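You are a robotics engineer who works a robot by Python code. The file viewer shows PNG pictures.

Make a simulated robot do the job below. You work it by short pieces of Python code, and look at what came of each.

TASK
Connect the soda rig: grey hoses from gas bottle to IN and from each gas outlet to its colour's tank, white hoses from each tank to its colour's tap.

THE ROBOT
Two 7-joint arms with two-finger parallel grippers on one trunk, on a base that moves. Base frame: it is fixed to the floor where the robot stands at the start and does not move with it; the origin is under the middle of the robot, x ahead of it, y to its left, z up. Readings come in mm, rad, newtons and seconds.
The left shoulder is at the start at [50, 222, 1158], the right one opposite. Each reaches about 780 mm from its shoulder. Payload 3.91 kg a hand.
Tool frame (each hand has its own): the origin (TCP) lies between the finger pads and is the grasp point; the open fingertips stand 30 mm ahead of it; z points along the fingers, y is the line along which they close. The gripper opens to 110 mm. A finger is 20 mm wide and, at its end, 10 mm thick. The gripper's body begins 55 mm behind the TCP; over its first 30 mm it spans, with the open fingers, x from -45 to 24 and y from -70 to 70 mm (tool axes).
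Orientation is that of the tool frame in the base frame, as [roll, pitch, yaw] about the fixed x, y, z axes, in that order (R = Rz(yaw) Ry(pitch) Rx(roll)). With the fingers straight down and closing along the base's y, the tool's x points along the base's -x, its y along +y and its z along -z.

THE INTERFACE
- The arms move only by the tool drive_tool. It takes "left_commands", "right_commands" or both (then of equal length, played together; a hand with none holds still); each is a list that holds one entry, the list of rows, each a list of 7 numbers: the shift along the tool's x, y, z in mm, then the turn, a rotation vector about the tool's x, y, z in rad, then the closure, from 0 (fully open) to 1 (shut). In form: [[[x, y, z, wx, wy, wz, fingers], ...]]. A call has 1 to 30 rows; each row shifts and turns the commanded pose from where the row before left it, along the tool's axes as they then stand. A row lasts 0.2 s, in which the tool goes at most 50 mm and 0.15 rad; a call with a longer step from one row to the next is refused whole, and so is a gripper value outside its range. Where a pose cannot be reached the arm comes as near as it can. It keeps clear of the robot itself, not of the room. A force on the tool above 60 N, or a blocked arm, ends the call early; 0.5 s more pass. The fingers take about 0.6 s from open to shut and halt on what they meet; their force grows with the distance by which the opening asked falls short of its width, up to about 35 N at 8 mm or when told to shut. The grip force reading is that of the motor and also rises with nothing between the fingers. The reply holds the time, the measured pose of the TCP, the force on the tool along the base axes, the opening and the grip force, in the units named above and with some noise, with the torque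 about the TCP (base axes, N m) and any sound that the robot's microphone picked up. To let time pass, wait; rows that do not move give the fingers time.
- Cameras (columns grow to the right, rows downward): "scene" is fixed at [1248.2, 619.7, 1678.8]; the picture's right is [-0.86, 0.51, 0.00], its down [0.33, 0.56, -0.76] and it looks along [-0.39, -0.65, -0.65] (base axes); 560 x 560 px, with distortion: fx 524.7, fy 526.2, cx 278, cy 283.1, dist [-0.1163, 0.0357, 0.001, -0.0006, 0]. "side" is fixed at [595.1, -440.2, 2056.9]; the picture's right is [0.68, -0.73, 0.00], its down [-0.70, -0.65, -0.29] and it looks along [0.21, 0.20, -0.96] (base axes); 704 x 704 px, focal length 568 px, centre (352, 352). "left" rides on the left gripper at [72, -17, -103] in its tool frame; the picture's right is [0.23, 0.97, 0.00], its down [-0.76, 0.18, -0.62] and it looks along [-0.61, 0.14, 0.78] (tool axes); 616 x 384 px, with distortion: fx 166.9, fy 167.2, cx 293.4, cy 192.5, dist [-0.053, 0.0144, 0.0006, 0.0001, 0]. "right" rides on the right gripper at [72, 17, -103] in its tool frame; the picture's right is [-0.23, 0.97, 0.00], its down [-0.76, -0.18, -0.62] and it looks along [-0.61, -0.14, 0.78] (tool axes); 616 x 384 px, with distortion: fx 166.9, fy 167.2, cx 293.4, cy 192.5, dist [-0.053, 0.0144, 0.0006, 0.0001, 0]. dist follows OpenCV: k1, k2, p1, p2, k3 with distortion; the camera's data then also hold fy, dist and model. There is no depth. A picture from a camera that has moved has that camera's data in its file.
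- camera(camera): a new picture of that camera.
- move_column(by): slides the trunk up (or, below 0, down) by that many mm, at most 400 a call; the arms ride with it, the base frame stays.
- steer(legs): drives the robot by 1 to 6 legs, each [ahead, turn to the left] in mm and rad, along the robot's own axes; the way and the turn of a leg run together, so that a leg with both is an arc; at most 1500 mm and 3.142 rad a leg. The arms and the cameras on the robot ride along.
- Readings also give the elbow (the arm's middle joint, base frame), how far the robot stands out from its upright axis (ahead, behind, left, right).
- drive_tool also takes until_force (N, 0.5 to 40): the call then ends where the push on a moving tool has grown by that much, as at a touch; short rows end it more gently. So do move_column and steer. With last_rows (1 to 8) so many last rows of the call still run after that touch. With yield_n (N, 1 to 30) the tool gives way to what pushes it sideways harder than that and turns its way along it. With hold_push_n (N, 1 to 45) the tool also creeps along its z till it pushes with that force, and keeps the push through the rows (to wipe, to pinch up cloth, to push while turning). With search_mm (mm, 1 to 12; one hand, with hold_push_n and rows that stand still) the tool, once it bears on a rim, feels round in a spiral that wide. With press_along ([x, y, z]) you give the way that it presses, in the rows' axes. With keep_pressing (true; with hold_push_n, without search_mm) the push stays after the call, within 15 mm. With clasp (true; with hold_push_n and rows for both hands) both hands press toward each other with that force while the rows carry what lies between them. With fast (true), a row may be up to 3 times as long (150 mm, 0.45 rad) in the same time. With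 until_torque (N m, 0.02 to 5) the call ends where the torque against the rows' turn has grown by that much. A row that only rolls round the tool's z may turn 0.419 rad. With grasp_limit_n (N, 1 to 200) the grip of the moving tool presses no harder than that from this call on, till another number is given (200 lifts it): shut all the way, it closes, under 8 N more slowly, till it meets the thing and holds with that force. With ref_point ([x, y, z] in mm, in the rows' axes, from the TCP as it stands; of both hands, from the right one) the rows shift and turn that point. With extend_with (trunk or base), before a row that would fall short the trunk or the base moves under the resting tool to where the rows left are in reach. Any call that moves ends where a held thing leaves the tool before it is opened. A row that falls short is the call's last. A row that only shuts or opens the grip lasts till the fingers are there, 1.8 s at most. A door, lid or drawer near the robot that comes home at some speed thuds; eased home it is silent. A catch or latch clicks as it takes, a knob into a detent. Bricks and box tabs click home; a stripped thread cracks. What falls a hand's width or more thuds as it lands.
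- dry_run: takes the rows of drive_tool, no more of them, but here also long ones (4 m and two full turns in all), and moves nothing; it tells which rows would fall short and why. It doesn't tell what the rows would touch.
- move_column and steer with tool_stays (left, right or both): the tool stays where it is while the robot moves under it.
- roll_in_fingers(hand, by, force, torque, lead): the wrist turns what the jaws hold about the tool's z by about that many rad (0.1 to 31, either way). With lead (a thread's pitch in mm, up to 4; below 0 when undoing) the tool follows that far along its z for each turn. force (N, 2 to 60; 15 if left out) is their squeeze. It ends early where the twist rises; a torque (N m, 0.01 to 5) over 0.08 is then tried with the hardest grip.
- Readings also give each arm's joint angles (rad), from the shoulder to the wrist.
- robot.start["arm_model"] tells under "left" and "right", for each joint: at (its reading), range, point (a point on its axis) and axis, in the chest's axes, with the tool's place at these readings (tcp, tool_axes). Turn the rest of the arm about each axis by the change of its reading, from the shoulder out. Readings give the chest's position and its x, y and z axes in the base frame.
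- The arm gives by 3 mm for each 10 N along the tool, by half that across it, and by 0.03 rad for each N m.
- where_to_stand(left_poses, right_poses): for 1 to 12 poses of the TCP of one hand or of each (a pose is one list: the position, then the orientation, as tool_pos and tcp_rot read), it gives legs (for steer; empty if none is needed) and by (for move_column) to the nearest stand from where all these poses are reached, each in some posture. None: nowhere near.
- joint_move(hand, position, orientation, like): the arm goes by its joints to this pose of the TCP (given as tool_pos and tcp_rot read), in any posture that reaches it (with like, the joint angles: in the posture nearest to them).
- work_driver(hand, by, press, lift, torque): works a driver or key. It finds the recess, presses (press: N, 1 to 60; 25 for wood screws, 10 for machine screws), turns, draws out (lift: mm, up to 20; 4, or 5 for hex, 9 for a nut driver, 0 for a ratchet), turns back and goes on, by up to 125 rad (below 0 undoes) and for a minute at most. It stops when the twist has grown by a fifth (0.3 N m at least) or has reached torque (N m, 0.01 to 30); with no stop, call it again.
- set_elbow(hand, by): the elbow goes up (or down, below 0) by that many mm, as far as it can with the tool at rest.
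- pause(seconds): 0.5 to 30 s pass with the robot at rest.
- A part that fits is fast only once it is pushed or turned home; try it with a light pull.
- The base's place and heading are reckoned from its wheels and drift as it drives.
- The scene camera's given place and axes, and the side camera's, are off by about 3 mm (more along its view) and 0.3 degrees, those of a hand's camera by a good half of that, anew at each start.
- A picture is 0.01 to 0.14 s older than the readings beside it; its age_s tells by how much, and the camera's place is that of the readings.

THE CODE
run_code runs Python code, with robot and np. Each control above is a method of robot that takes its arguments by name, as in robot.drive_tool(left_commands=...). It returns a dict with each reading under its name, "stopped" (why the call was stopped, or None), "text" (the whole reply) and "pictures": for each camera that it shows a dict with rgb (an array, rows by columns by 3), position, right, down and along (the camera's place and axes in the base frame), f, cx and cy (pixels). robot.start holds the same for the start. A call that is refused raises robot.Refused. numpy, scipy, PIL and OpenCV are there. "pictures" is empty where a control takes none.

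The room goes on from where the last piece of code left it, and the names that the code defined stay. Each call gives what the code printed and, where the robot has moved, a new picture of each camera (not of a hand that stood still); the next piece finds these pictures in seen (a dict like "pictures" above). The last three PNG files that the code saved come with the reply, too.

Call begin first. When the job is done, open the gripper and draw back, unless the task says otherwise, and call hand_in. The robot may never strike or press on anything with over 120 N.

Request:
begin()

```text
The code runs in /workdir/runs/start0.
clock: 0.0
left_tool_pos: [425.9, -42.3, 1128.9]
left_tcp_rot: [3.141, 0.001, -3.141]
left_ft_force: [0.9, 0.2, 0.4]
left_ft_torque: [-0.02, -0.02, 0.0]
left_finger_gap: 109.9
left_grasp_force: 0.0
left_joint angles: [1.981, 0.073, -1.58, 1.318, -1.178, 1.691, -1.874]
left_elbow: [321.8, 225.2, 1277.9]
right_tool_pos: [304.2, -353.4, 1171.3]
right_tcp_rot: [-3.14, 0.0, 3.141]
right_ft_force: [0.1, 0.7, -0.4]
right_ft_torque: [-0.02, 0.01, -0.02]
right_finger_gap: 109.9
right_grasp_force: 0.1
right_joint angles: [-0.051, 1.92, 0.578, 1.998, -1.016, 1.861, -2.519]
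right_elbow: [71.9, -497.4, 1267.7]
trunk travel left (down, up): [-400.0, 82.0]
robot x, y, heading: [-2.9, 1.9, 0.001]
stands out: [472.0, 293.0, 293.0, 569.0]
chest position: [0.1, -0.3, 1157.7]
chest axes: [[1.0, 0.0, 0.0], [0.0, 1.0, 0.0], [0.0, 0.0, 1.0]]
at 0 s; pictures: scene, right, left, side
```

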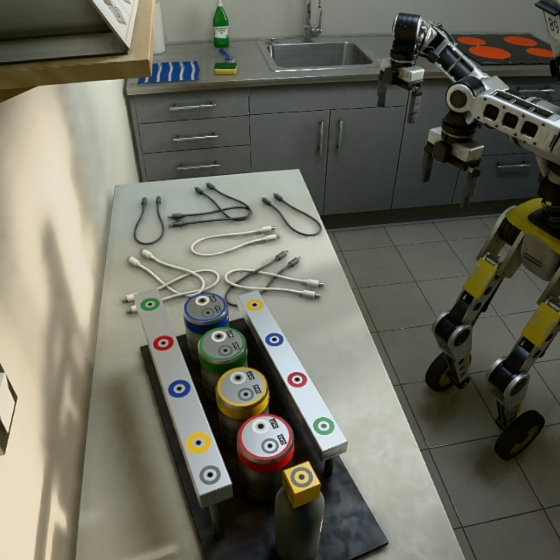

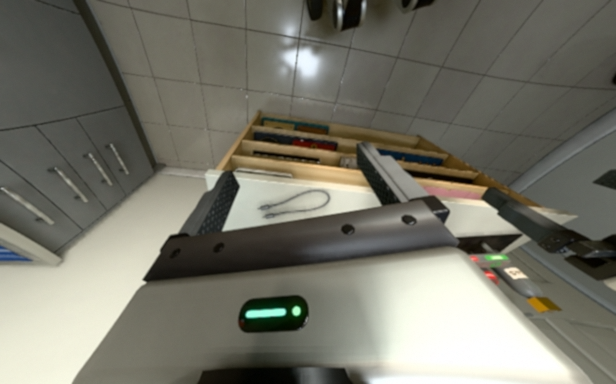

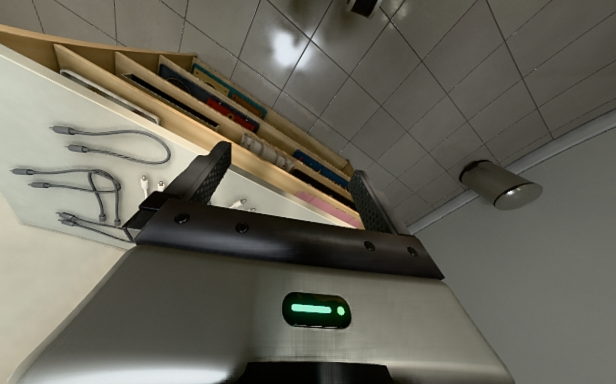

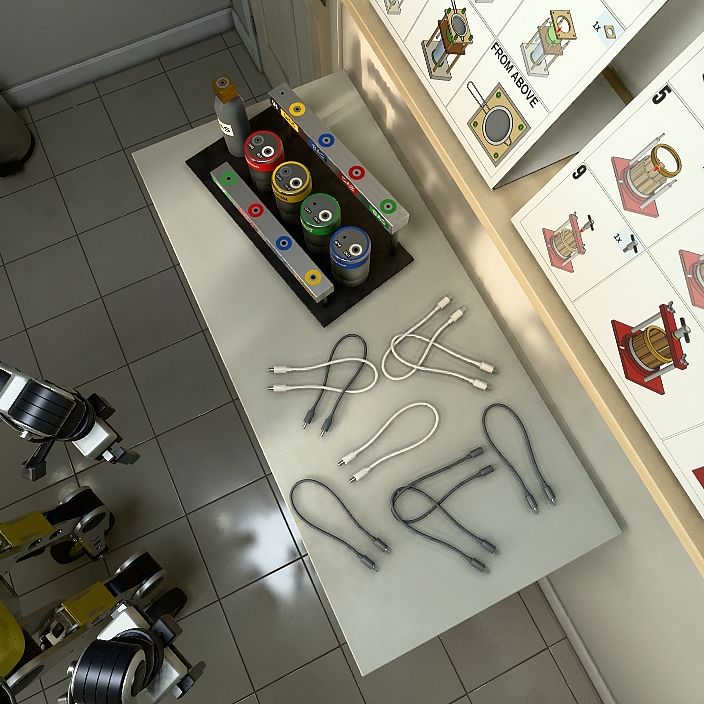

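```python
import numpy as np, cv2
from PIL import Image
print(robot.start.keys())
for k,v in robot.start['pictures'].items():
    print(k,{a:(b if a!='rgb' else b.shape) for a,b in v.items()})
print(robot.start['arm_model'])
def crop(pic,x0,y0,x1,y1,s,name):
    im=pic['rgb'] if isinstance(pic,dict) else pic
    c=cv2.resize(np.ascontiguousarray(im[y0:y1,x0:x1]),None,fx=s,fy=s,interpolation=cv2.INTER_CUBIC)
    Image.fromarray(c).save(name)
P=robot.start['pictures']
crop(P['side'],170,60,430,340,4,'a.png')
crop(P['scene'],110,270,400,560,4,'b.png')
crop(P['side'],250,280,600,600,3,'c.png')
```

```text
dict_keys(['stopped', 'text', 'clock', 'left_tool_pos', 'left_tcp_rot', 'left_ft_force', 'left_ft_torque', 'left_finger_gap', 'left_grasp_force', 'left_joint angles', 'left_elbow', 'right_tool_pos', 'right_tcp_rot', 'right_ft_force', 'right_ft_torque', 'right_finger_gap', 'right_grasp_force', 'right_joint angles', 'right_elbow', 'trunk travel left (down, up)', 'robot x, y, heading', 'stands out', 'chest position', 'chest axes', 'pictures', 'arm_model'])
scene {'position': array([1248.2,  619.7, 1678.8]), 'right': array([-0.8588,  0.5124,  0.    ]), 'down': array([ 0.3325,  0.5573, -0.7608]), 'along': array([-0.3898, -0.6533, -0.649 ]), 'f': 524.7, 'cx': 278.0, 'cy': 283.1, 'fy': 526.2, 'dist': array([-0.1163,  0.0357,  0.001 , -0.0006,  0.    ]), 'model': 'radial', 'age_s': 0.116, 'rgb': (560, 560, 3)}
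right {'position': array([ 231. , -336. , 1272.4]), 'right': array([2.267e-01, 9.740e-01, 1.000e-04]), 'down': array([ 0.7615, -0.1772,  0.6235]), 'along': array([ 0.6073, -0.1413, -0.7818]), 'f': 166.9, 'cx': 293.4, 'cy': 192.5, 'fy': 167.2, 'dist': array([-0.053 ,  0.0144,  0.0006,  0.0001,  0.    ]), 'model': 'radial', 'age_s': 0.113, 'rgb': (384, 616, 3)}
left {'position': array([ 353.9,  -56.4, 1232. ]), 'right': array([-0.2276,  0.9738,  0.0017]), 'down': array([0.7613, 0.1768, 0.6238]), 'along': array([ 0.6072,  0.1433, -0.7816]), 'f': 166.9, 'cx': 293.4, 'cy': 192.5, 'fy': 167.2, 'dist': array([-0.053 ,  0.0144,  0.0006,  0.0001,  0.    ]), 'model': 'radial', 'age_s': 0.127, 'rgb': (384, 616, 3)}
side {'position': array([ 595.1, -440.2, 2056.9]), 'right': array([ 0.682 , -0.7314,  0.    ]), 'down': array([-0.6991, -0.6518, -0.2939]), 'along': array([ 0.215 ,  0.2005, -0.9558]), 'f': 567.9, 'cx': 352.0, 'cy': 352.0, 'age_s': 0.137, 'rgb': (704, 704, 3)}
{'left': {'at': [1.98043, 0.07418, -1.58005, 1.31825, -1.1788, 1.69053, -1.87518], 'range': [[-1.15192, 2.96706], [-0.40143, 2.56563], [-2.56563, 2.56563], [0.03491, 2.51327], [-2.86234, 2.86234], [-2.00713, 2.00713], [-3.00197, 3.00197]], 'point': [[50.0, 157.8, 0.0], [50.0, 222.2, 0.0], [131.7, 228.9, 35.5], [323.7, 224.3, 118.6], [368.5, 143.5, 137.2], [426.8, -42.0, 160.7], [426.8, -42.0, 105.7]], 'axis': [[0.0, -1.0, 0.0], [-0.3983, 0.0, 0.9173], [-0.9148, -0.0741, -0.3972], [0.3976, 0.0092, -0.9175], [-0.2979, 0.9471, -0.1196], [0.9539, 0.3001, 0.0], [0.0, 0.0001, 1.0]], 'slides': [False, False, False, False, False, False, False], 'tcp': [426.8, -42.0, -29.3], 'tool_axes': [[-1.0, -0.0003, 0.0], [-0.0003, 1.0, -0.0001], [0.0, -0.0001, -1.0]]}, 'right': {'at': [-0.05114, 1.92039, 0.57701, 1.99927, -1.01578, 1.86017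, -2.51834], 'range': [[-1.15192, 2.96706], [-0.40143, 2.56563], [-2.56563, 2.56563], [0.03491, 2.51327], [-2.86234, 2.86234], [-2.00713, 2.00713], [-3.00197, 3.00197]], 'point': [[50.0, -157.8, 0.0], [50.0, -222.2, 0.0], [51.6, -306.1, 30.5], [72.5, -498.1, 111.2], [151.7, -462.0, 147.5], [304.0, -352.3, 203.2], [304.0, -352.4, 148.2]], 'axis': [[0.0, -1.0, 0.0], [-0.9987, 0.0, 0.0511], [0.0175, -0.9395, 0.342], [-0.5045, 0.287, 0.8143], [0.7779, 0.5602, 0.2845], [-0.5842, 0.8116, -0.0008], [-0.0002, -0.0011, -1.0]], 'slides': [False, False, False, False, False, False, False], 'tcp': [304.0, -352.5, 13.2], 'tool_axes': [[-1.0, -0.0007, 0.0002], [-0.0007, 1.0, -0.0011], [-0.0002, -0.0011, -1.0]]}}
at 0 s; pictures: a.png, b.png, c.png
```

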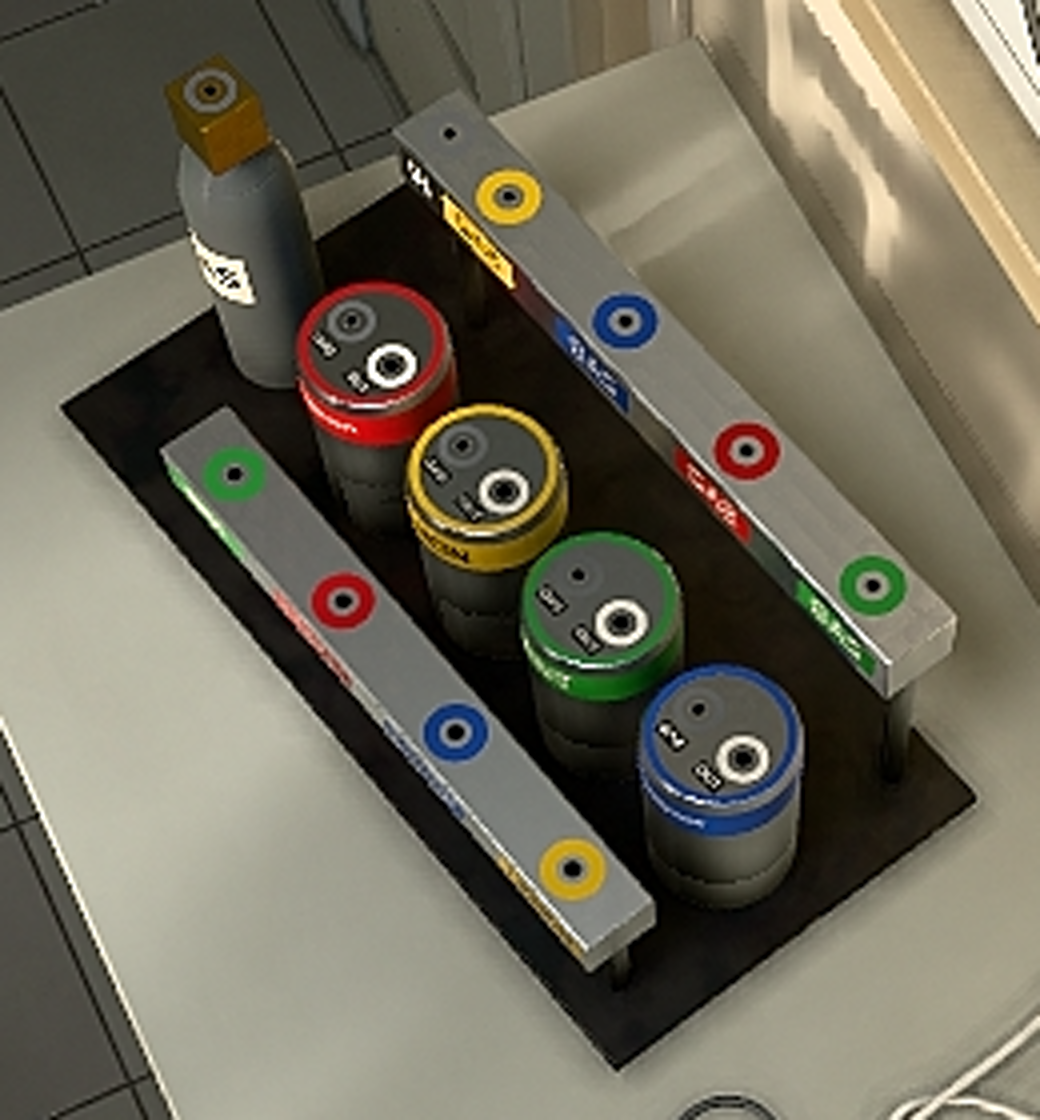

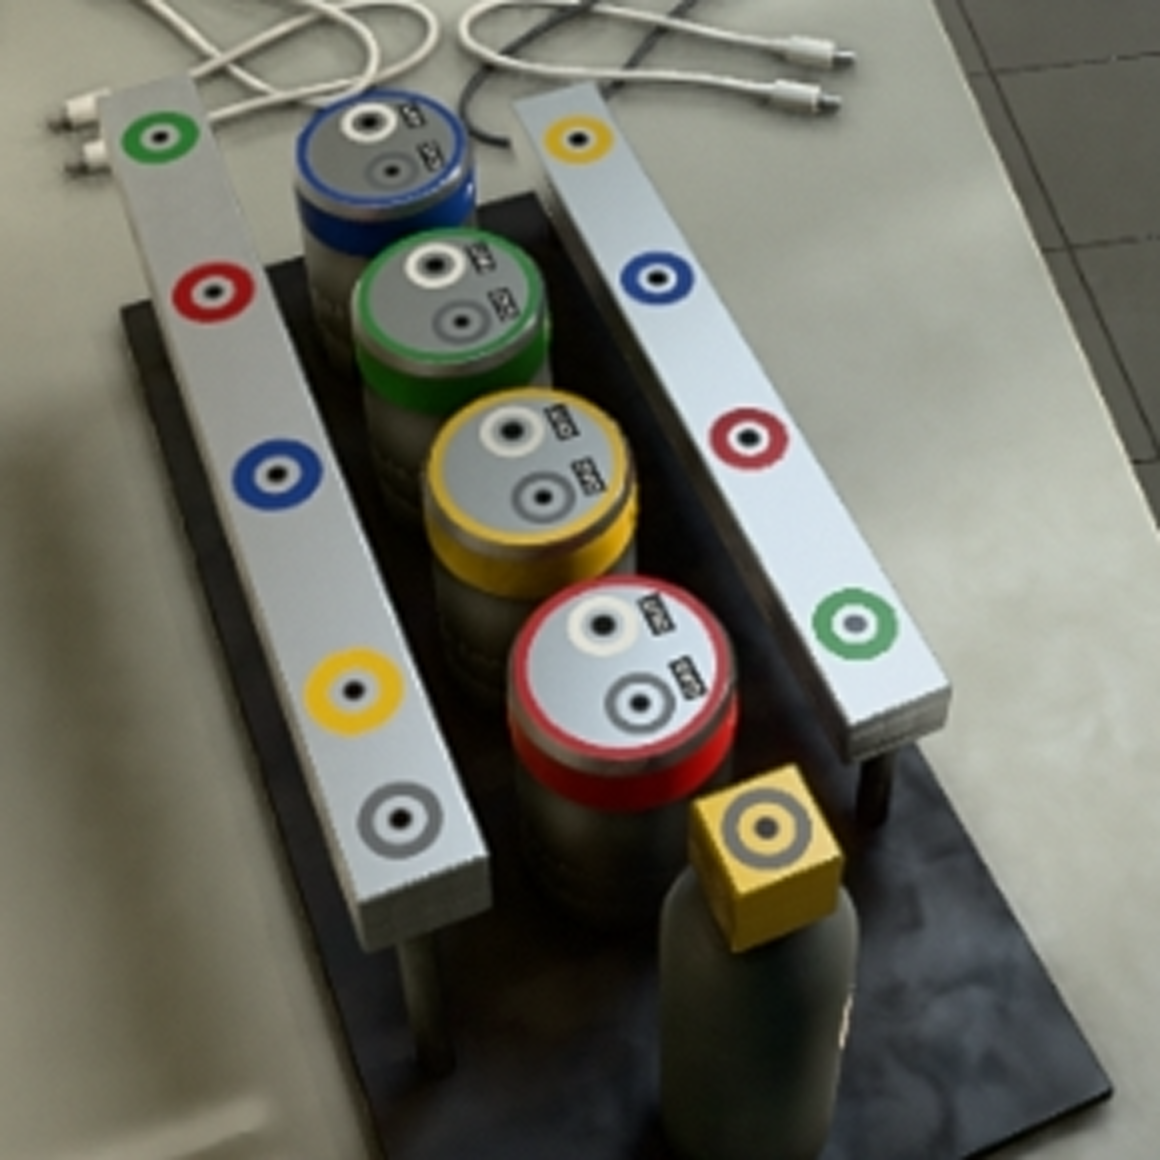

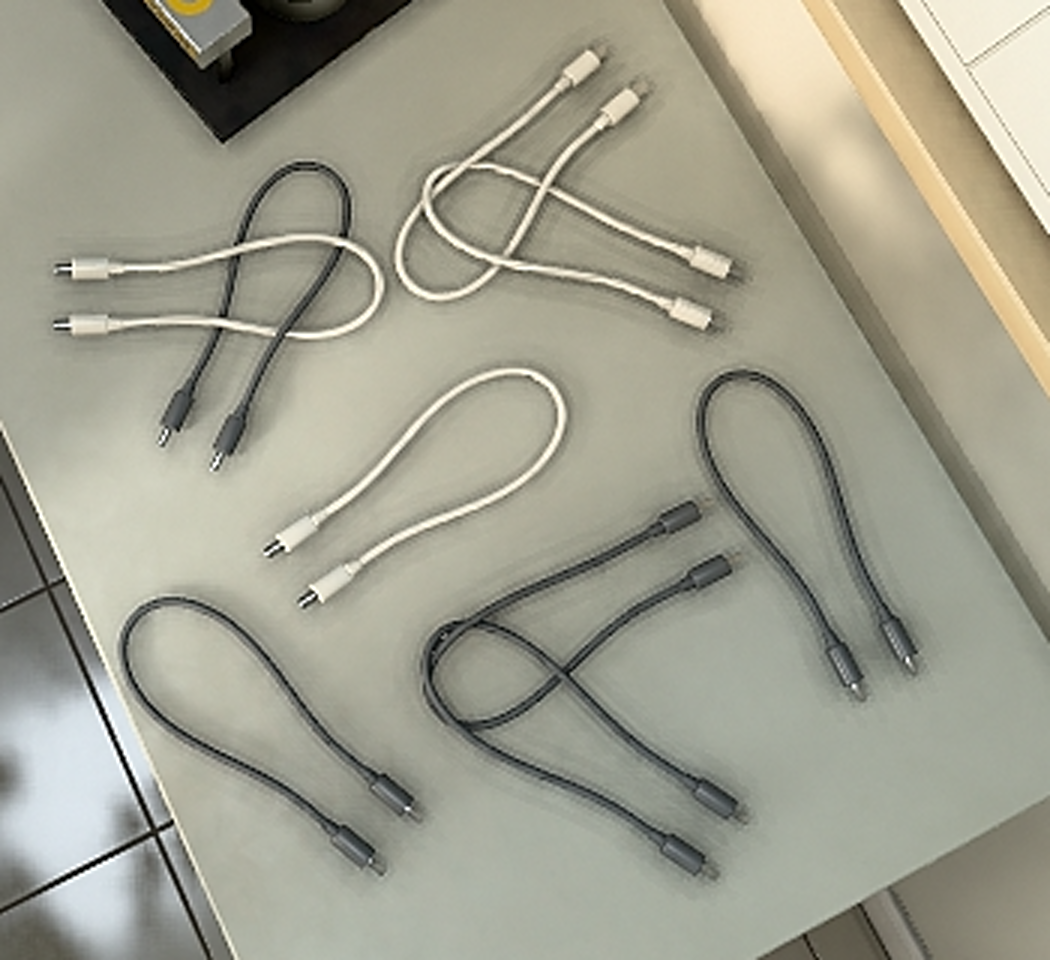

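```python
from scipy.spatial.transform import Rotation as Rot
np.set_printoptions(precision=1,suppress=True,linewidth=160)
def Kd(p):
    K=np.array([[p['f'],0,p['cx']],[0,p.get('fy',p['f']),p['cy']],[0,0,1.]])
    d=np.array(p.get('dist',np.zeros(5)),float)
    return K,d
def camR(p):
    M=np.array([p['right'],p['down'],p['along']],float).T
    U,S,Vt=np.linalg.svd(M); return U@Vt
def ray(p,uv):
    K,d=Kd(p)
    n=cv2.undistortPointsIter(np.array([[uv]],float),K,d,None,None,(cv2.TERM_CRITERIA_COUNT|cv2.TERM_CRITERIA_EPS,100,1e-9))[0,0]
    v=camR(p)@np.array([n[0],n[1],1.]); return np.array(p['position'],float),v/np.linalg.norm(v)
def proj(p,X):
    K,d=Kd(p); X=np.atleast_2d(np.array(X,float))
    Xc=(X-p['position'])@camR(p)
    uv,_=cv2.projectPoints(Xc,np.zeros(3),np.zeros(3),K,d)
    return uv[:,0].squeeze()
def tri(obs):
    A=np.zeros((3,3));b=np.zeros(3);rs=[]
    for p,uv in obs:
        o,v=ray(p,uv);M=np.eye(3)-np.outer(v,v);A+=M;b+=M@o;rs.append((o,M))
    X=np.linalg.solve(A,b)
    return X,[np.linalg.norm(M@(X-o)) for o,M in rs]
def onz(p,uv,z):
    o,v=ray(p,uv);return o+v*(z-o[2])/v[2]
def unc(u,v,x0,y0,s): return (x0+(u+.5)/s-.5,y0+(v+.5)/s-.5)
sa=lambda u,v:unc(u,v,170,60,4)
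sb=lambda u,v:unc(u,v,110,270,4)
pts={'bottle':((210,91),(766,827)),'IN':((449,133),(400,818)),'gY':((508,196),(353,690)),'gB':((624,321),(276,474)),'gR':((746,450),(213,291)),'gG':((872,585),(160,137)),
'tG':((234,474),(855,623)),'tR':((343,600),(748,438)),'tB':((455,733),(656,277)),'tY':((572,868),(578,139)),
'Rg':((351,320),(639,703)),'Ro':((392,365),(603,624)),'Yg':((462,444),(543,497)),'Yo':((504,491),(511,430)),'Gg':((578,574),(461,321)),'Go':((621,622),(435,264)),'Bg':((698,709),(391,171)),'Bo':((743,759),(368,122))}
port0={}
for k,(a,b) in pts.items():
    X,e=tri([(P['side'],sa(*a)),(P['scene'],sb(*b))]);port0[k]=X;print(k,X,np.round(e,1))
# table corners
for a,b in [((622,533),(115,185)),((363,675),(299,169))]:
    print(tri([(P['side'],a),(P['scene'],b)]))
crop(P['scene'],110,165,340,330,5,'a.png')
```

```text
bottle [1056.6  356.3 1095.8] [1.5 1.5]
IN [1144.1  275.4 1056.4] [1.5 1.5]
gY [1137.   223.8 1056.2] [1.7 1.7]
gB [1123.   124.6 1055.8] [2.1 2.1]
gR [1109.    25.1 1056. ] [1.9 1.9]
gG [1095.1  -74.1 1055.3] [2. 2.]
tG [943.6 251.1 985.5] [2. 2.]
tR [930.  151.9 985.3] [2.2 2.2]
tB [915.6  52.  984.9] [2.7 2.7]
tY [901.9 -46.6 985. ] [2.5 2.5]
Rg [1043.1  255.5 1016. ] [1.9 1.9]
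Ro [1038.   219.2 1015.8] [1.5 1.5]
Yg [1029.1  156.4 1016. ] [1.9 1.9]
Yo [1024.1  120.  1015.6] [2. 2.]
Gg [1015.    56.7 1015.6] [2.1 2.1]
Go [1009.9   20.8 1015.5] [2. 2.]
Bg [1001.   -42.7 1014.9] [2.4 2.4]
Bo [ 996.1  -78.8 1014.7] [2.4 2.4]
(array([ 955.4, -842.2,  874.6]), [np.float64(4.047233767973213), np.float64(4.047233767973427)])
(array([ 418.6, -635.5,  874.4]), [np.float64(2.178358424519916), np.float64(2.178358424519939)])
at 0 s; pictures: a.png
```

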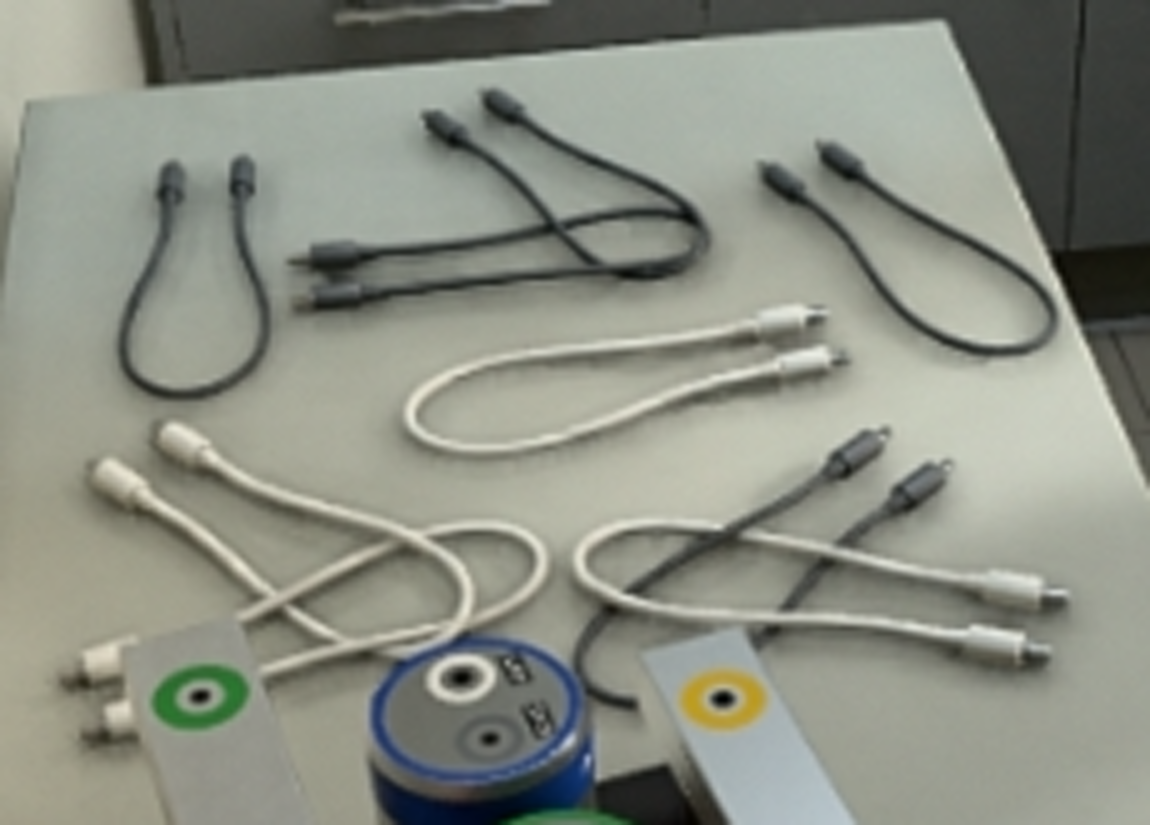

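```python
def topdown(p,z,xr,yr,s=1.0,grid=100):
    # image: up = +x, left = +y
    xs=np.arange(xr[1],xr[0],-1/s); ys=np.arange(yr[1],yr[0],-1/s)
    Y,X=np.meshgrid(ys,xs)
    W=np.stack([X.ravel(),Y.ravel(),np.full(X.size,z)],1)
    K,d=Kd(p); Xc=(W-p['position'])@camR(p)
    x=Xc[:,0]/Xc[:,2];y=Xc[:,1]/Xc[:,2];r2=x*x+y*y
    k=1+d[0]*r2+d[1]*r2*r2
    xd=x*k+2*d[2]*x*y+d[3]*(r2+2*x*x); yd=y*k+d[2]*(r2+2*y*y)+2*d[3]*x*y
    u=(K[0,0]*xd+K[0,2]).reshape(X.shape).astype(np.float32);v=(K[1,1]*yd+K[1,2]).reshape(X.shape).astype(np.float32)
    u[(Xc[:,2]<=0).reshape(X.shape)]=-10
    im=cv2.remap(p['rgb'],u,v,cv2.INTER_CUBIC)
    if grid:
        for gx in np.arange(np.ceil(xr[0]/grid)*grid,xr[1],grid):
            r=int(round((xr[1]-gx)*s)); cv2.putText(im,str(int(gx)),(2,r-2),0,0.4,(255,0,0),1)
            for gy in np.arange(np.ceil(yr[0]/grid)*grid,yr[1],grid):
                c=int(round((yr[1]-gy)*s)); cv2.drawMarker(im,(c,r),(255,0,0),cv2.MARKER_CROSS,7,1)
        for gy in np.arange(np.ceil(yr[0]/grid)*grid,yr[1],grid):
            c=int(round((yr[1]-gy)*s)); cv2.putText(im,str(int(gy)),(c+2,12),0,0.4,(255,0,0),1)
    return im
def save(im,n): Image.fromarray(im).save(n)
save(topdown(P['side'],875,(300,1500),(-950,650),0.8),'a.png')
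save(topdown(P['side'],881,(430,1180),(-800,0),1.6,50),'b.png')
for a in [(133,154),(346,71),(622,533),(363,675)]: print(onz(P['side'],a,875))
print(robot.start['text'])
```

```text
[866.2 542.9 875. ]
[1402.6  333.8  875. ]
[ 951.4 -840.   875. ]
[ 416.8 -634.3  875. ]
clock: 0.0
left_tool_pos: [425.9, -42.3, 1128.9]
left_tcp_rot: [3.141, 0.001, -3.141]
left_ft_force: [0.9, 0.2, 0.4]
left_ft_torque: [-0.02, -0.02, 0.0]
left_finger_gap: 109.9
left_grasp_force: 0.0
left_joint angles: [1.981, 0.073, -1.58, 1.318, -1.178, 1.691, -1.874]
left_elbow: [321.8, 225.2, 1277.9]
right_tool_pos: [304.2, -353.4, 1171.3]
right_tcp_rot: [-3.14, 0.0, 3.141]
right_ft_force: [0.1, 0.7, -0.4]
right_ft_torque: [-0.02, 0.01, -0.02]
right_finger_gap: 109.9
right_grasp_force: 0.1
right_joint angles: [-0.051, 1.92, 0.578, 1.998, -1.016, 1.861, -2.519]
right_elbow: [71.9, -497.4, 1267.7]
trunk travel left (down, up): [-400.0, 82.0]
robot x, y, heading: [-2.9, 1.9, 0.001]
stands out: [472.0, 293.0, 293.0, 569.0]
chest position: [0.1, -0.3, 1157.7]
chest axes: [[1.0, 0.0, 0.0], [0.0, 1.0, 0.0], [0.0, 0.0, 1.0]]
at 0 s; pictures: a.png, b.png
```

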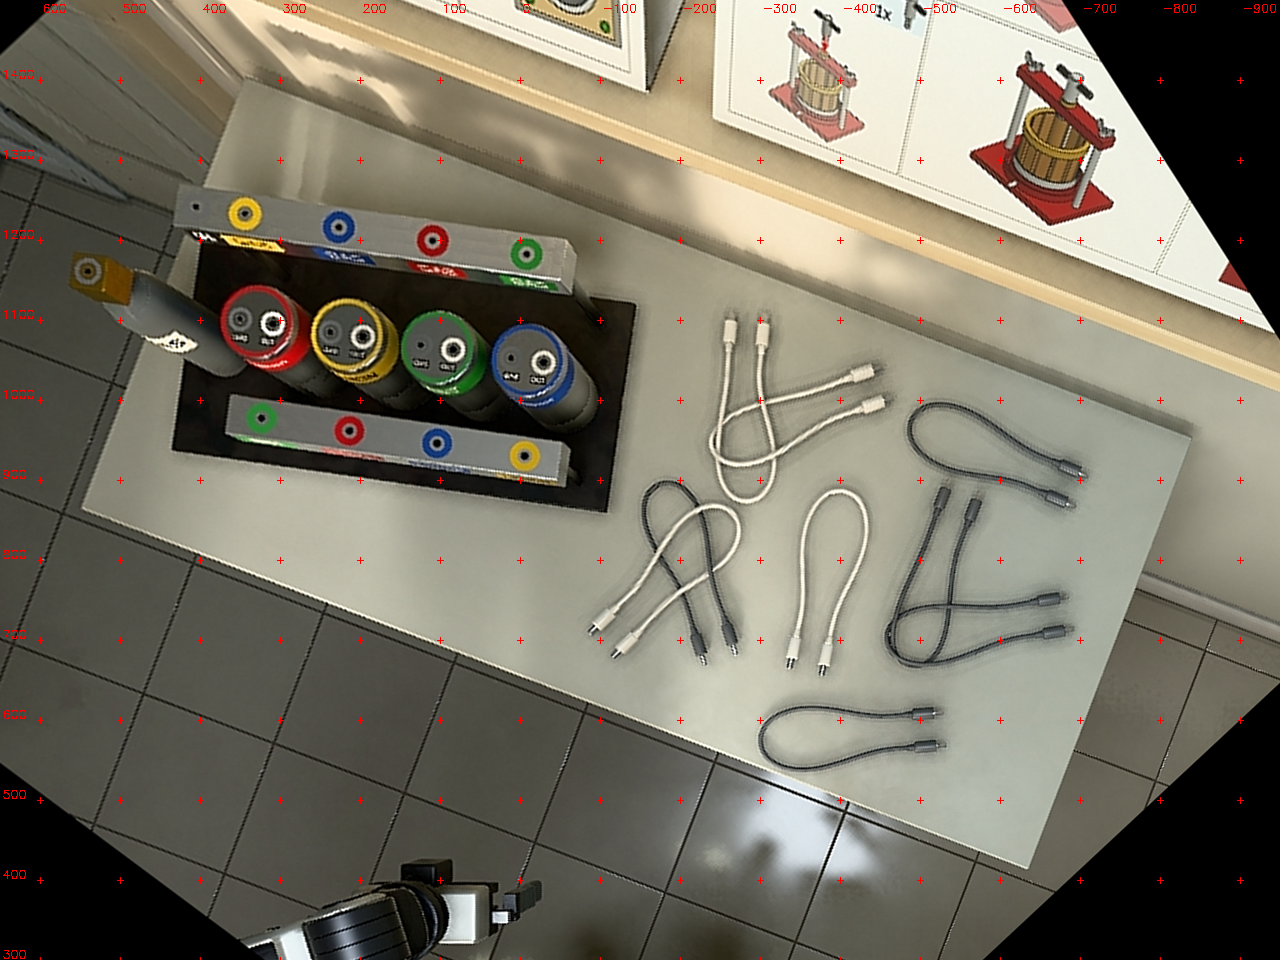

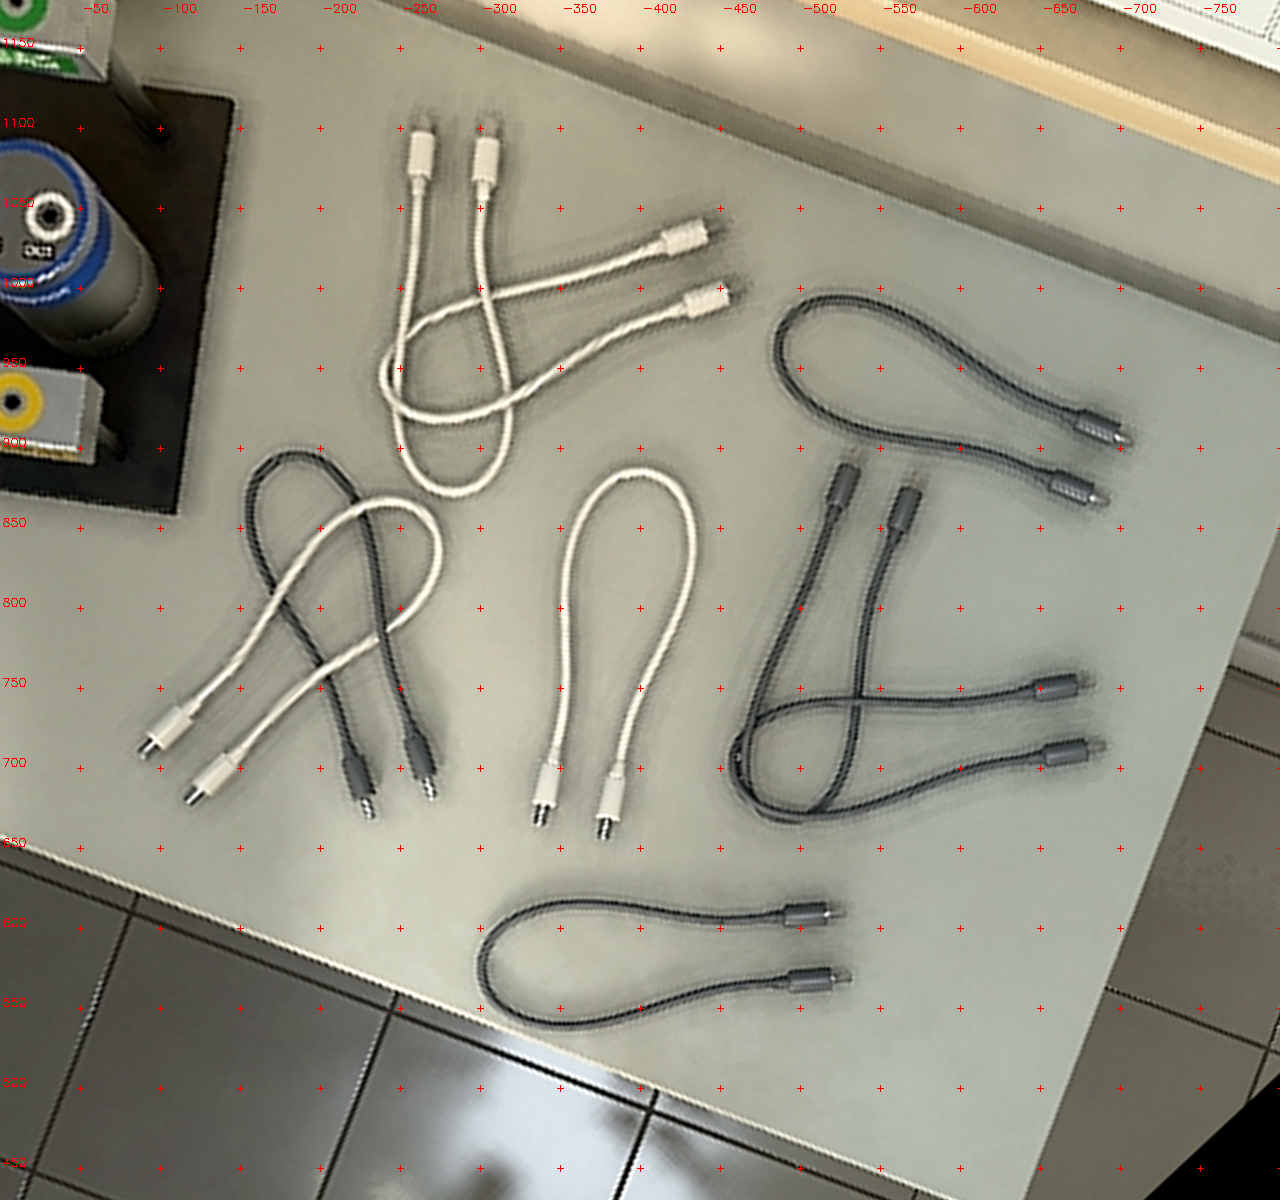

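```python
T0=np.array([416.8,-634.3]); ev=np.array([866.2,542.9])-T0; ev/=np.linalg.norm(ev); eu=np.array([ev[1],-ev[0]])
HT=np.arctan2(eu[1],eu[0]); print('heading',HT)
def uv(X): d=np.array(X[:2])-T0; return np.array([d@eu,d@ev]+list(X[2:]))
def xy(u,v,z=None):
    p=T0+u*eu+v*ev
    return p if z is None else np.array([p[0],p[1],z])
o,a=ray(P['side'],(345,0));o,b=ray(P['side'],(704,560));n=np.cross(a,b)
for q in [(150,60),(153,5),(150,76)]:
    o2,v=ray(P['scene'],q); t=(o-o2)@n/(v@n); print(uv(o2+t*v))
for k in port0: print(k,uv(port0[k]))
AM=robot.start['arm_model']
def fk(h,q,allp=False):
    m=AM[h];R=np.eye(3);t=np.zeros(3);pts=[];axs=[]
    for i in range(7):
        ax=np.array(m['axis'][i]);ax=ax/np.linalg.norm(ax);p=np.array(m['point'][i])
        pts.append(R@p+t);axs.append(R@ax)
        Ri=Rot.from_rotvec(ax*(q[i]-m['at'][i])).as_matrix()
        t=R@(p-Ri@p)+t;R=R@Ri
    X=R@np.array(m['tcp'])+t;RR=R@np.array(m['tool_axes']).T
    return (X,RR,np.array(pts),np.array(axs)) if allp else (X,RR)
for h in ['left','right']:
    X,RR,pts,axs=fk(h,np.zeros(7),True);print(h,X,'\n',np.round(RR,2),'\n',pts,'\n',np.round(axs,2))
crop(P['scene'],350,0,560,480,2.5,'a.png')
crop(P['side'],0,340,260,704,3,'b.png')
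```

```text
heading -0.36467819782467736
[ 365.5  891.6 1508.2]
[ 367.1  626.9 1509.2]
[ 363.9  950.9 1510.6]
bottle [ 244.5 1153.6 1095.8]
IN [ 355.1 1109.2 1056.4]
gY [ 366.9 1058.5 1056.2]
gB [ 389.1  960.8 1055.8]
gR [ 411.5  862.9 1056. ]
gG [ 433.9  765.3 1055.3]
tG [ 176.4 1015.   985.5]
tR [199.1 917.5 985.3]
tB [221.2 819.1 984.9]
tY [243.5 722.1 985. ]
Rg [ 267.8 1054.6 1016. ]
Ro [ 275.9 1018.9 1015.8]
Yg [ 290.   957.1 1016. ]
Yo [ 298.3  921.3 1015.6]
Gg [ 312.4  858.9 1015.6]
Go [ 320.4  823.6 1015.5]
Bg [ 334.8  761.1 1014.9]
Bo [ 343.1  725.6 1014.7]
left [  50.1  222.2 -775.6] 
 [[-1.  0.  0.]
 [ 0.  1. -0.]
 [-0. -0. -1.]] 
 [[  50.   157.8    0. ]
 [  50.   222.2    0. ]
 [  50.   222.3  -89.3]
 [  70.1  222.2 -297.6]
 [  50.1  222.2 -389.7]
 [  50.   222.2 -585.6]
 [  50.1  222.2 -640.6]] 
 [[ 0. -1.  0.]
 [ 1.  0.  0.]
 [ 0.  0.  1.]
 [ 0. -1.  0.]
 [-0.  0.  1.]
 [ 0. -1.  0.]
 [-0.  0.  1.]]
right [  50.1 -222.1 -775.6] 
 [[-1. -0. -0.]
 [-0.  1.  0.]
 [ 0.  0. -1.]] 
 [[  50.  -157.8    0. ]
 [  50.  -222.2    0. ]
 [  50.  -222.2  -89.3]
 [  70.1 -222.2 -297.6]
 [  50.1 -222.2 -389.8]
 [  50.1 -222.2 -585.6]
 [  50.1 -222.1 -640.6]] 
 [[ 0. -1.  0.]
 [-1.  0. -0.]
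 [ 0.  0. -1.]
 [ 0. -1. -0.]
 [-0.  0. -1.]
 [ 0. -1. -0.]
 [-0.  0. -1.]]
at 0 s; pictures: a.png, b.png
```

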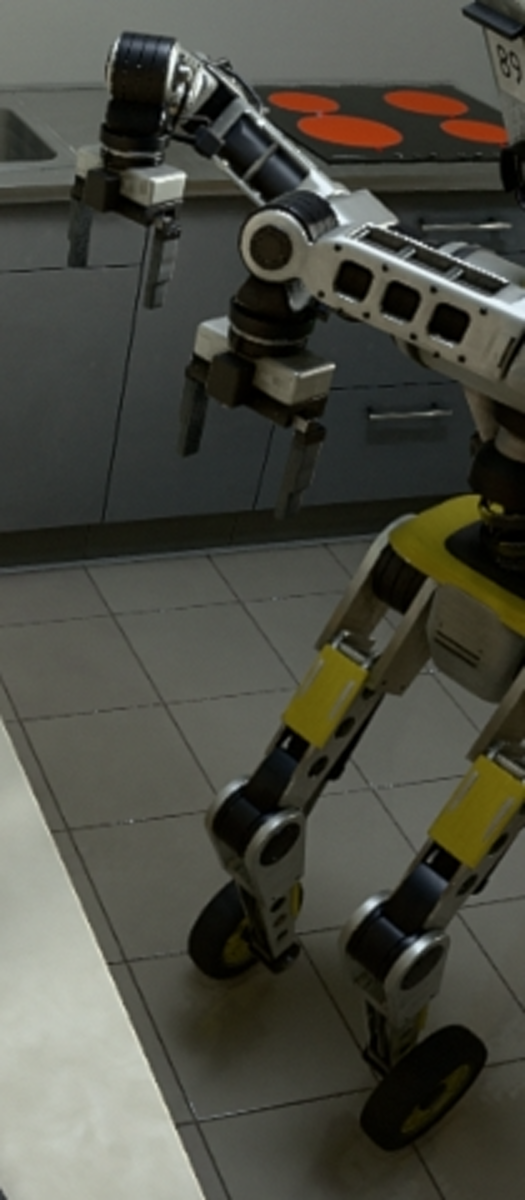

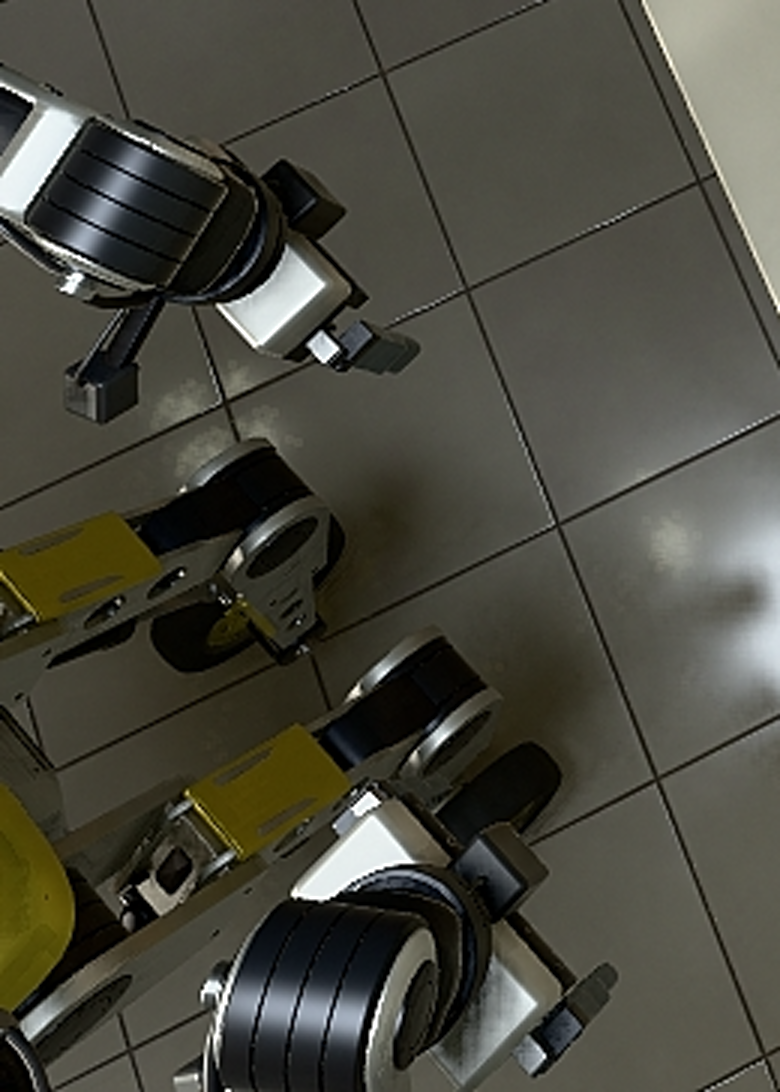

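```python
for q in [(505,458),(440,390)]: print('wheel',onz(P['scene'],q,0))
print(tri([(P['scene'],(519,436)),(P['side'],(165,607))]))
print('knee',tri([(P['scene'],(513,383)),(P['side'],(140,570))]))
# sideboard base line seen from the hand cameras
for q in [(261,112),(340,124),(418,137)]: print(uv(onz(P['right'],q,0)))
for q in [(193,58),(350,163)]: print(uv(onz(P['left'],q,0)))
for q in [(100,112),(200,165),(300,210)]: print('edge',uv(onz(P['left'],q,875)))
crop(P['left'],0,0,400,260,3,'a.png')
crop(P['right'],180,80,580,260,3,'b.png')
from scipy.optimize import least_squares
LIM=np.array(AM['left']['range'])
def ik(h,X,R,q0,wq=0.02):
    q0=np.clip(q0,LIM[:,0]+.03,LIM[:,1]-.03)
    def f(q):
        x,r=fk(h,q)
        return np.r_[(x-X),200*Rot.from_matrix(r@R.T).as_rotvec(),wq*10*(q-q0)]
    s=least_squares(f,q0,bounds=(LIM[:,0]+.02,LIM[:,1]-.02),max_nfev=60)
    return s.x,np.linalg.norm(s.fun[:6])
```

```text
wheel [ 30.9 190.9   0. ]
wheel [  17.8 -167.     0. ]
(array([-196.5,  -13.4, -282.1]), [np.float64(137.99190764925493), np.float64(137.99190764925487)])
knee (array([  1.8,   6.6, 212.6]), [np.float64(82.22690126610166), np.float64(82.22690126610165)])
[31.6 22.3  0. ]
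[ 35.2 604.7   0. ]
[  36.6 1249.2    0. ]
[39.7 11.2  0. ]
[  24.5 1285.2    0. ]
edge [ 17.3 231.4 875. ]
edge [ 27.4 439.1 875. ]
edge [ 15.2 731.3 875. ]
at 0 s; pictures: a.png, b.png
```

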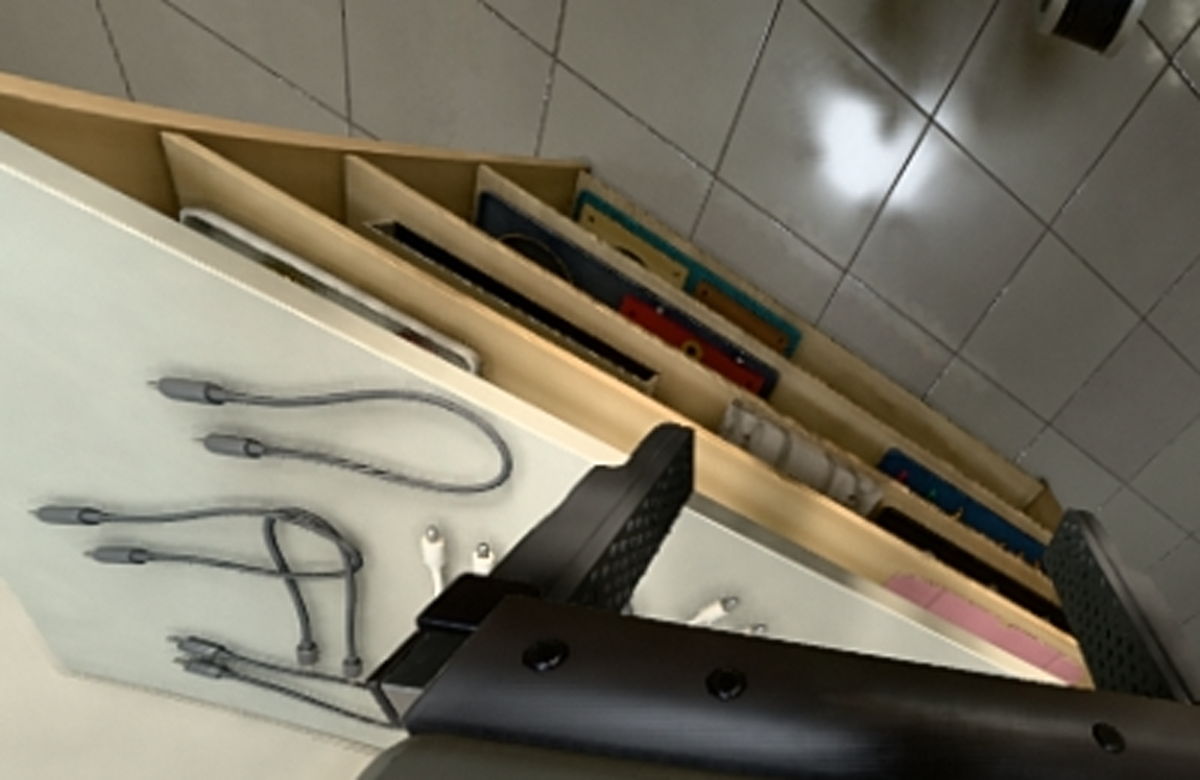

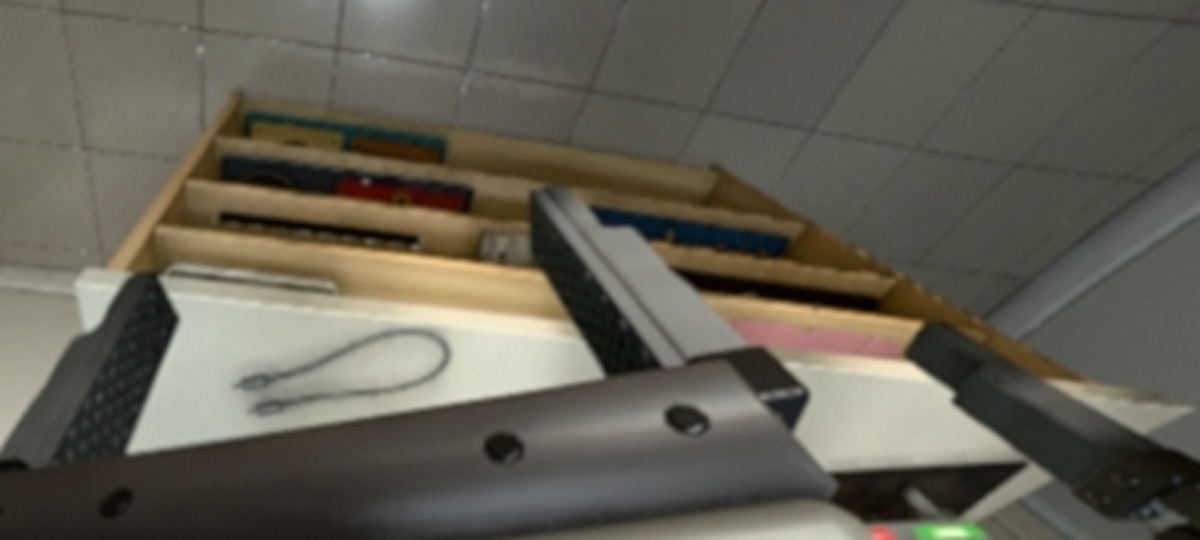

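```python
print('counter',uv(onz(P['scene'],(330,228),0)),uv(onz(P['scene'],(540,205),0)))
print('bin',uv(onz(P['side'],(15,170),0)))
S=dict(robot.start)
def upd(r):
    for k,v in r.items():
        if k not in('pictures',): S[k]=v
    return r
def base(): return np.array(S['robot x, y, heading'],float)
def tp(h): return np.array(S[h+'_tool_pos'],float),Rot.from_euler('xyz',S[h+'_tcp_rot']).as_matrix()
def st(hs=('left','right')):
    b=base()
    print('t',S['clock'],'stop',S['stopped'],'base uv',uv(b[:2]),'hd',round(b[2]-HT,3),'chest z',S['chest position'][2],'out',S.get('stands out'))
    for h in hs:
        X,R=tp(h)
        print(' ',h,'uvz',uv(X),'F',S[h+'_ft_force'],'gap',S[h+'_finger_gap'],'gf',S[h+'_grasp_force'],'q',np.round(S[h+'_joint angles'],2).tolist())
r=upd(robot.steer(legs=[[0,HT],[290,0]]));print(r['text']);st()
```

```text
counter [-380.9 -890.2    0. ] [-1741.4  -925.3     0. ]
bin [-544.1 2155.2    0. ]
clock: 3.4
left_tool_pos: [653.2, -298.9, 1128.2]
left_tcp_rot: [-3.141, 0.0, 2.773]
left_ft_force: [0.9, 0.4, -0.5]
left_ft_torque: [-0.01, -0.02, 0.01]
left_finger_gap: 109.9
left_grasp_force: 0.0
left_joint angles: [1.981, 0.073, -1.58, 1.318, -1.18, 1.691, -1.874]
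left_elbow: [651.2, -10.6, 1277.8]
right_tool_pos: [425.3, -543.8, 1172.0]
right_tcp_rot: [-3.141, 0.001, 2.77]
right_ft_force: [-1.1, -0.4, 0.0]
right_ft_torque: [0.0, 0.04, 0.01]
right_finger_gap: 109.9
right_grasp_force: 0.1
right_joint angles: [-0.051, 1.922, 0.578, 2.0, -1.016, 1.859, -2.519]
right_elbow: [157.7, -596.7, 1266.5]
trunk travel left (down, up): [-400.0, 82.0]
robot x, y, heading: [272.3, -103.7, -0.369]
stands out: [472.0, 293.0, 293.0, 569.0]
chest position: [268.7, -104.9, 1158.7]
chest axes: [[0.9326, -0.3609, -0.0003], [0.3609, 0.9326, 0.0], [0.0002, -0.0001, 1.0]]
t 3.4 stop None base uv [-324.2  444.2] hd -0.004 chest z 1158.7 out [472.0, 293.0, 293.0, 569.0]
  left uvz [ 101.2  397.7 1128.2] F [0.9, 0.4, -0.5] gap 109.9 gf 0.0 q [1.98, 0.07, -1.58, 1.32, -1.18, 1.69, -1.87]
  right uvz [ -24.3   87.6 1172. ] F [-1.1, -0.4, 0.0] gap 109.9 gf 0.1 q [-0.05, 1.92, 0.58, 2.0, -1.02, 1.86, -2.52]
at 3 s; pictures: scene, right, left, side
```

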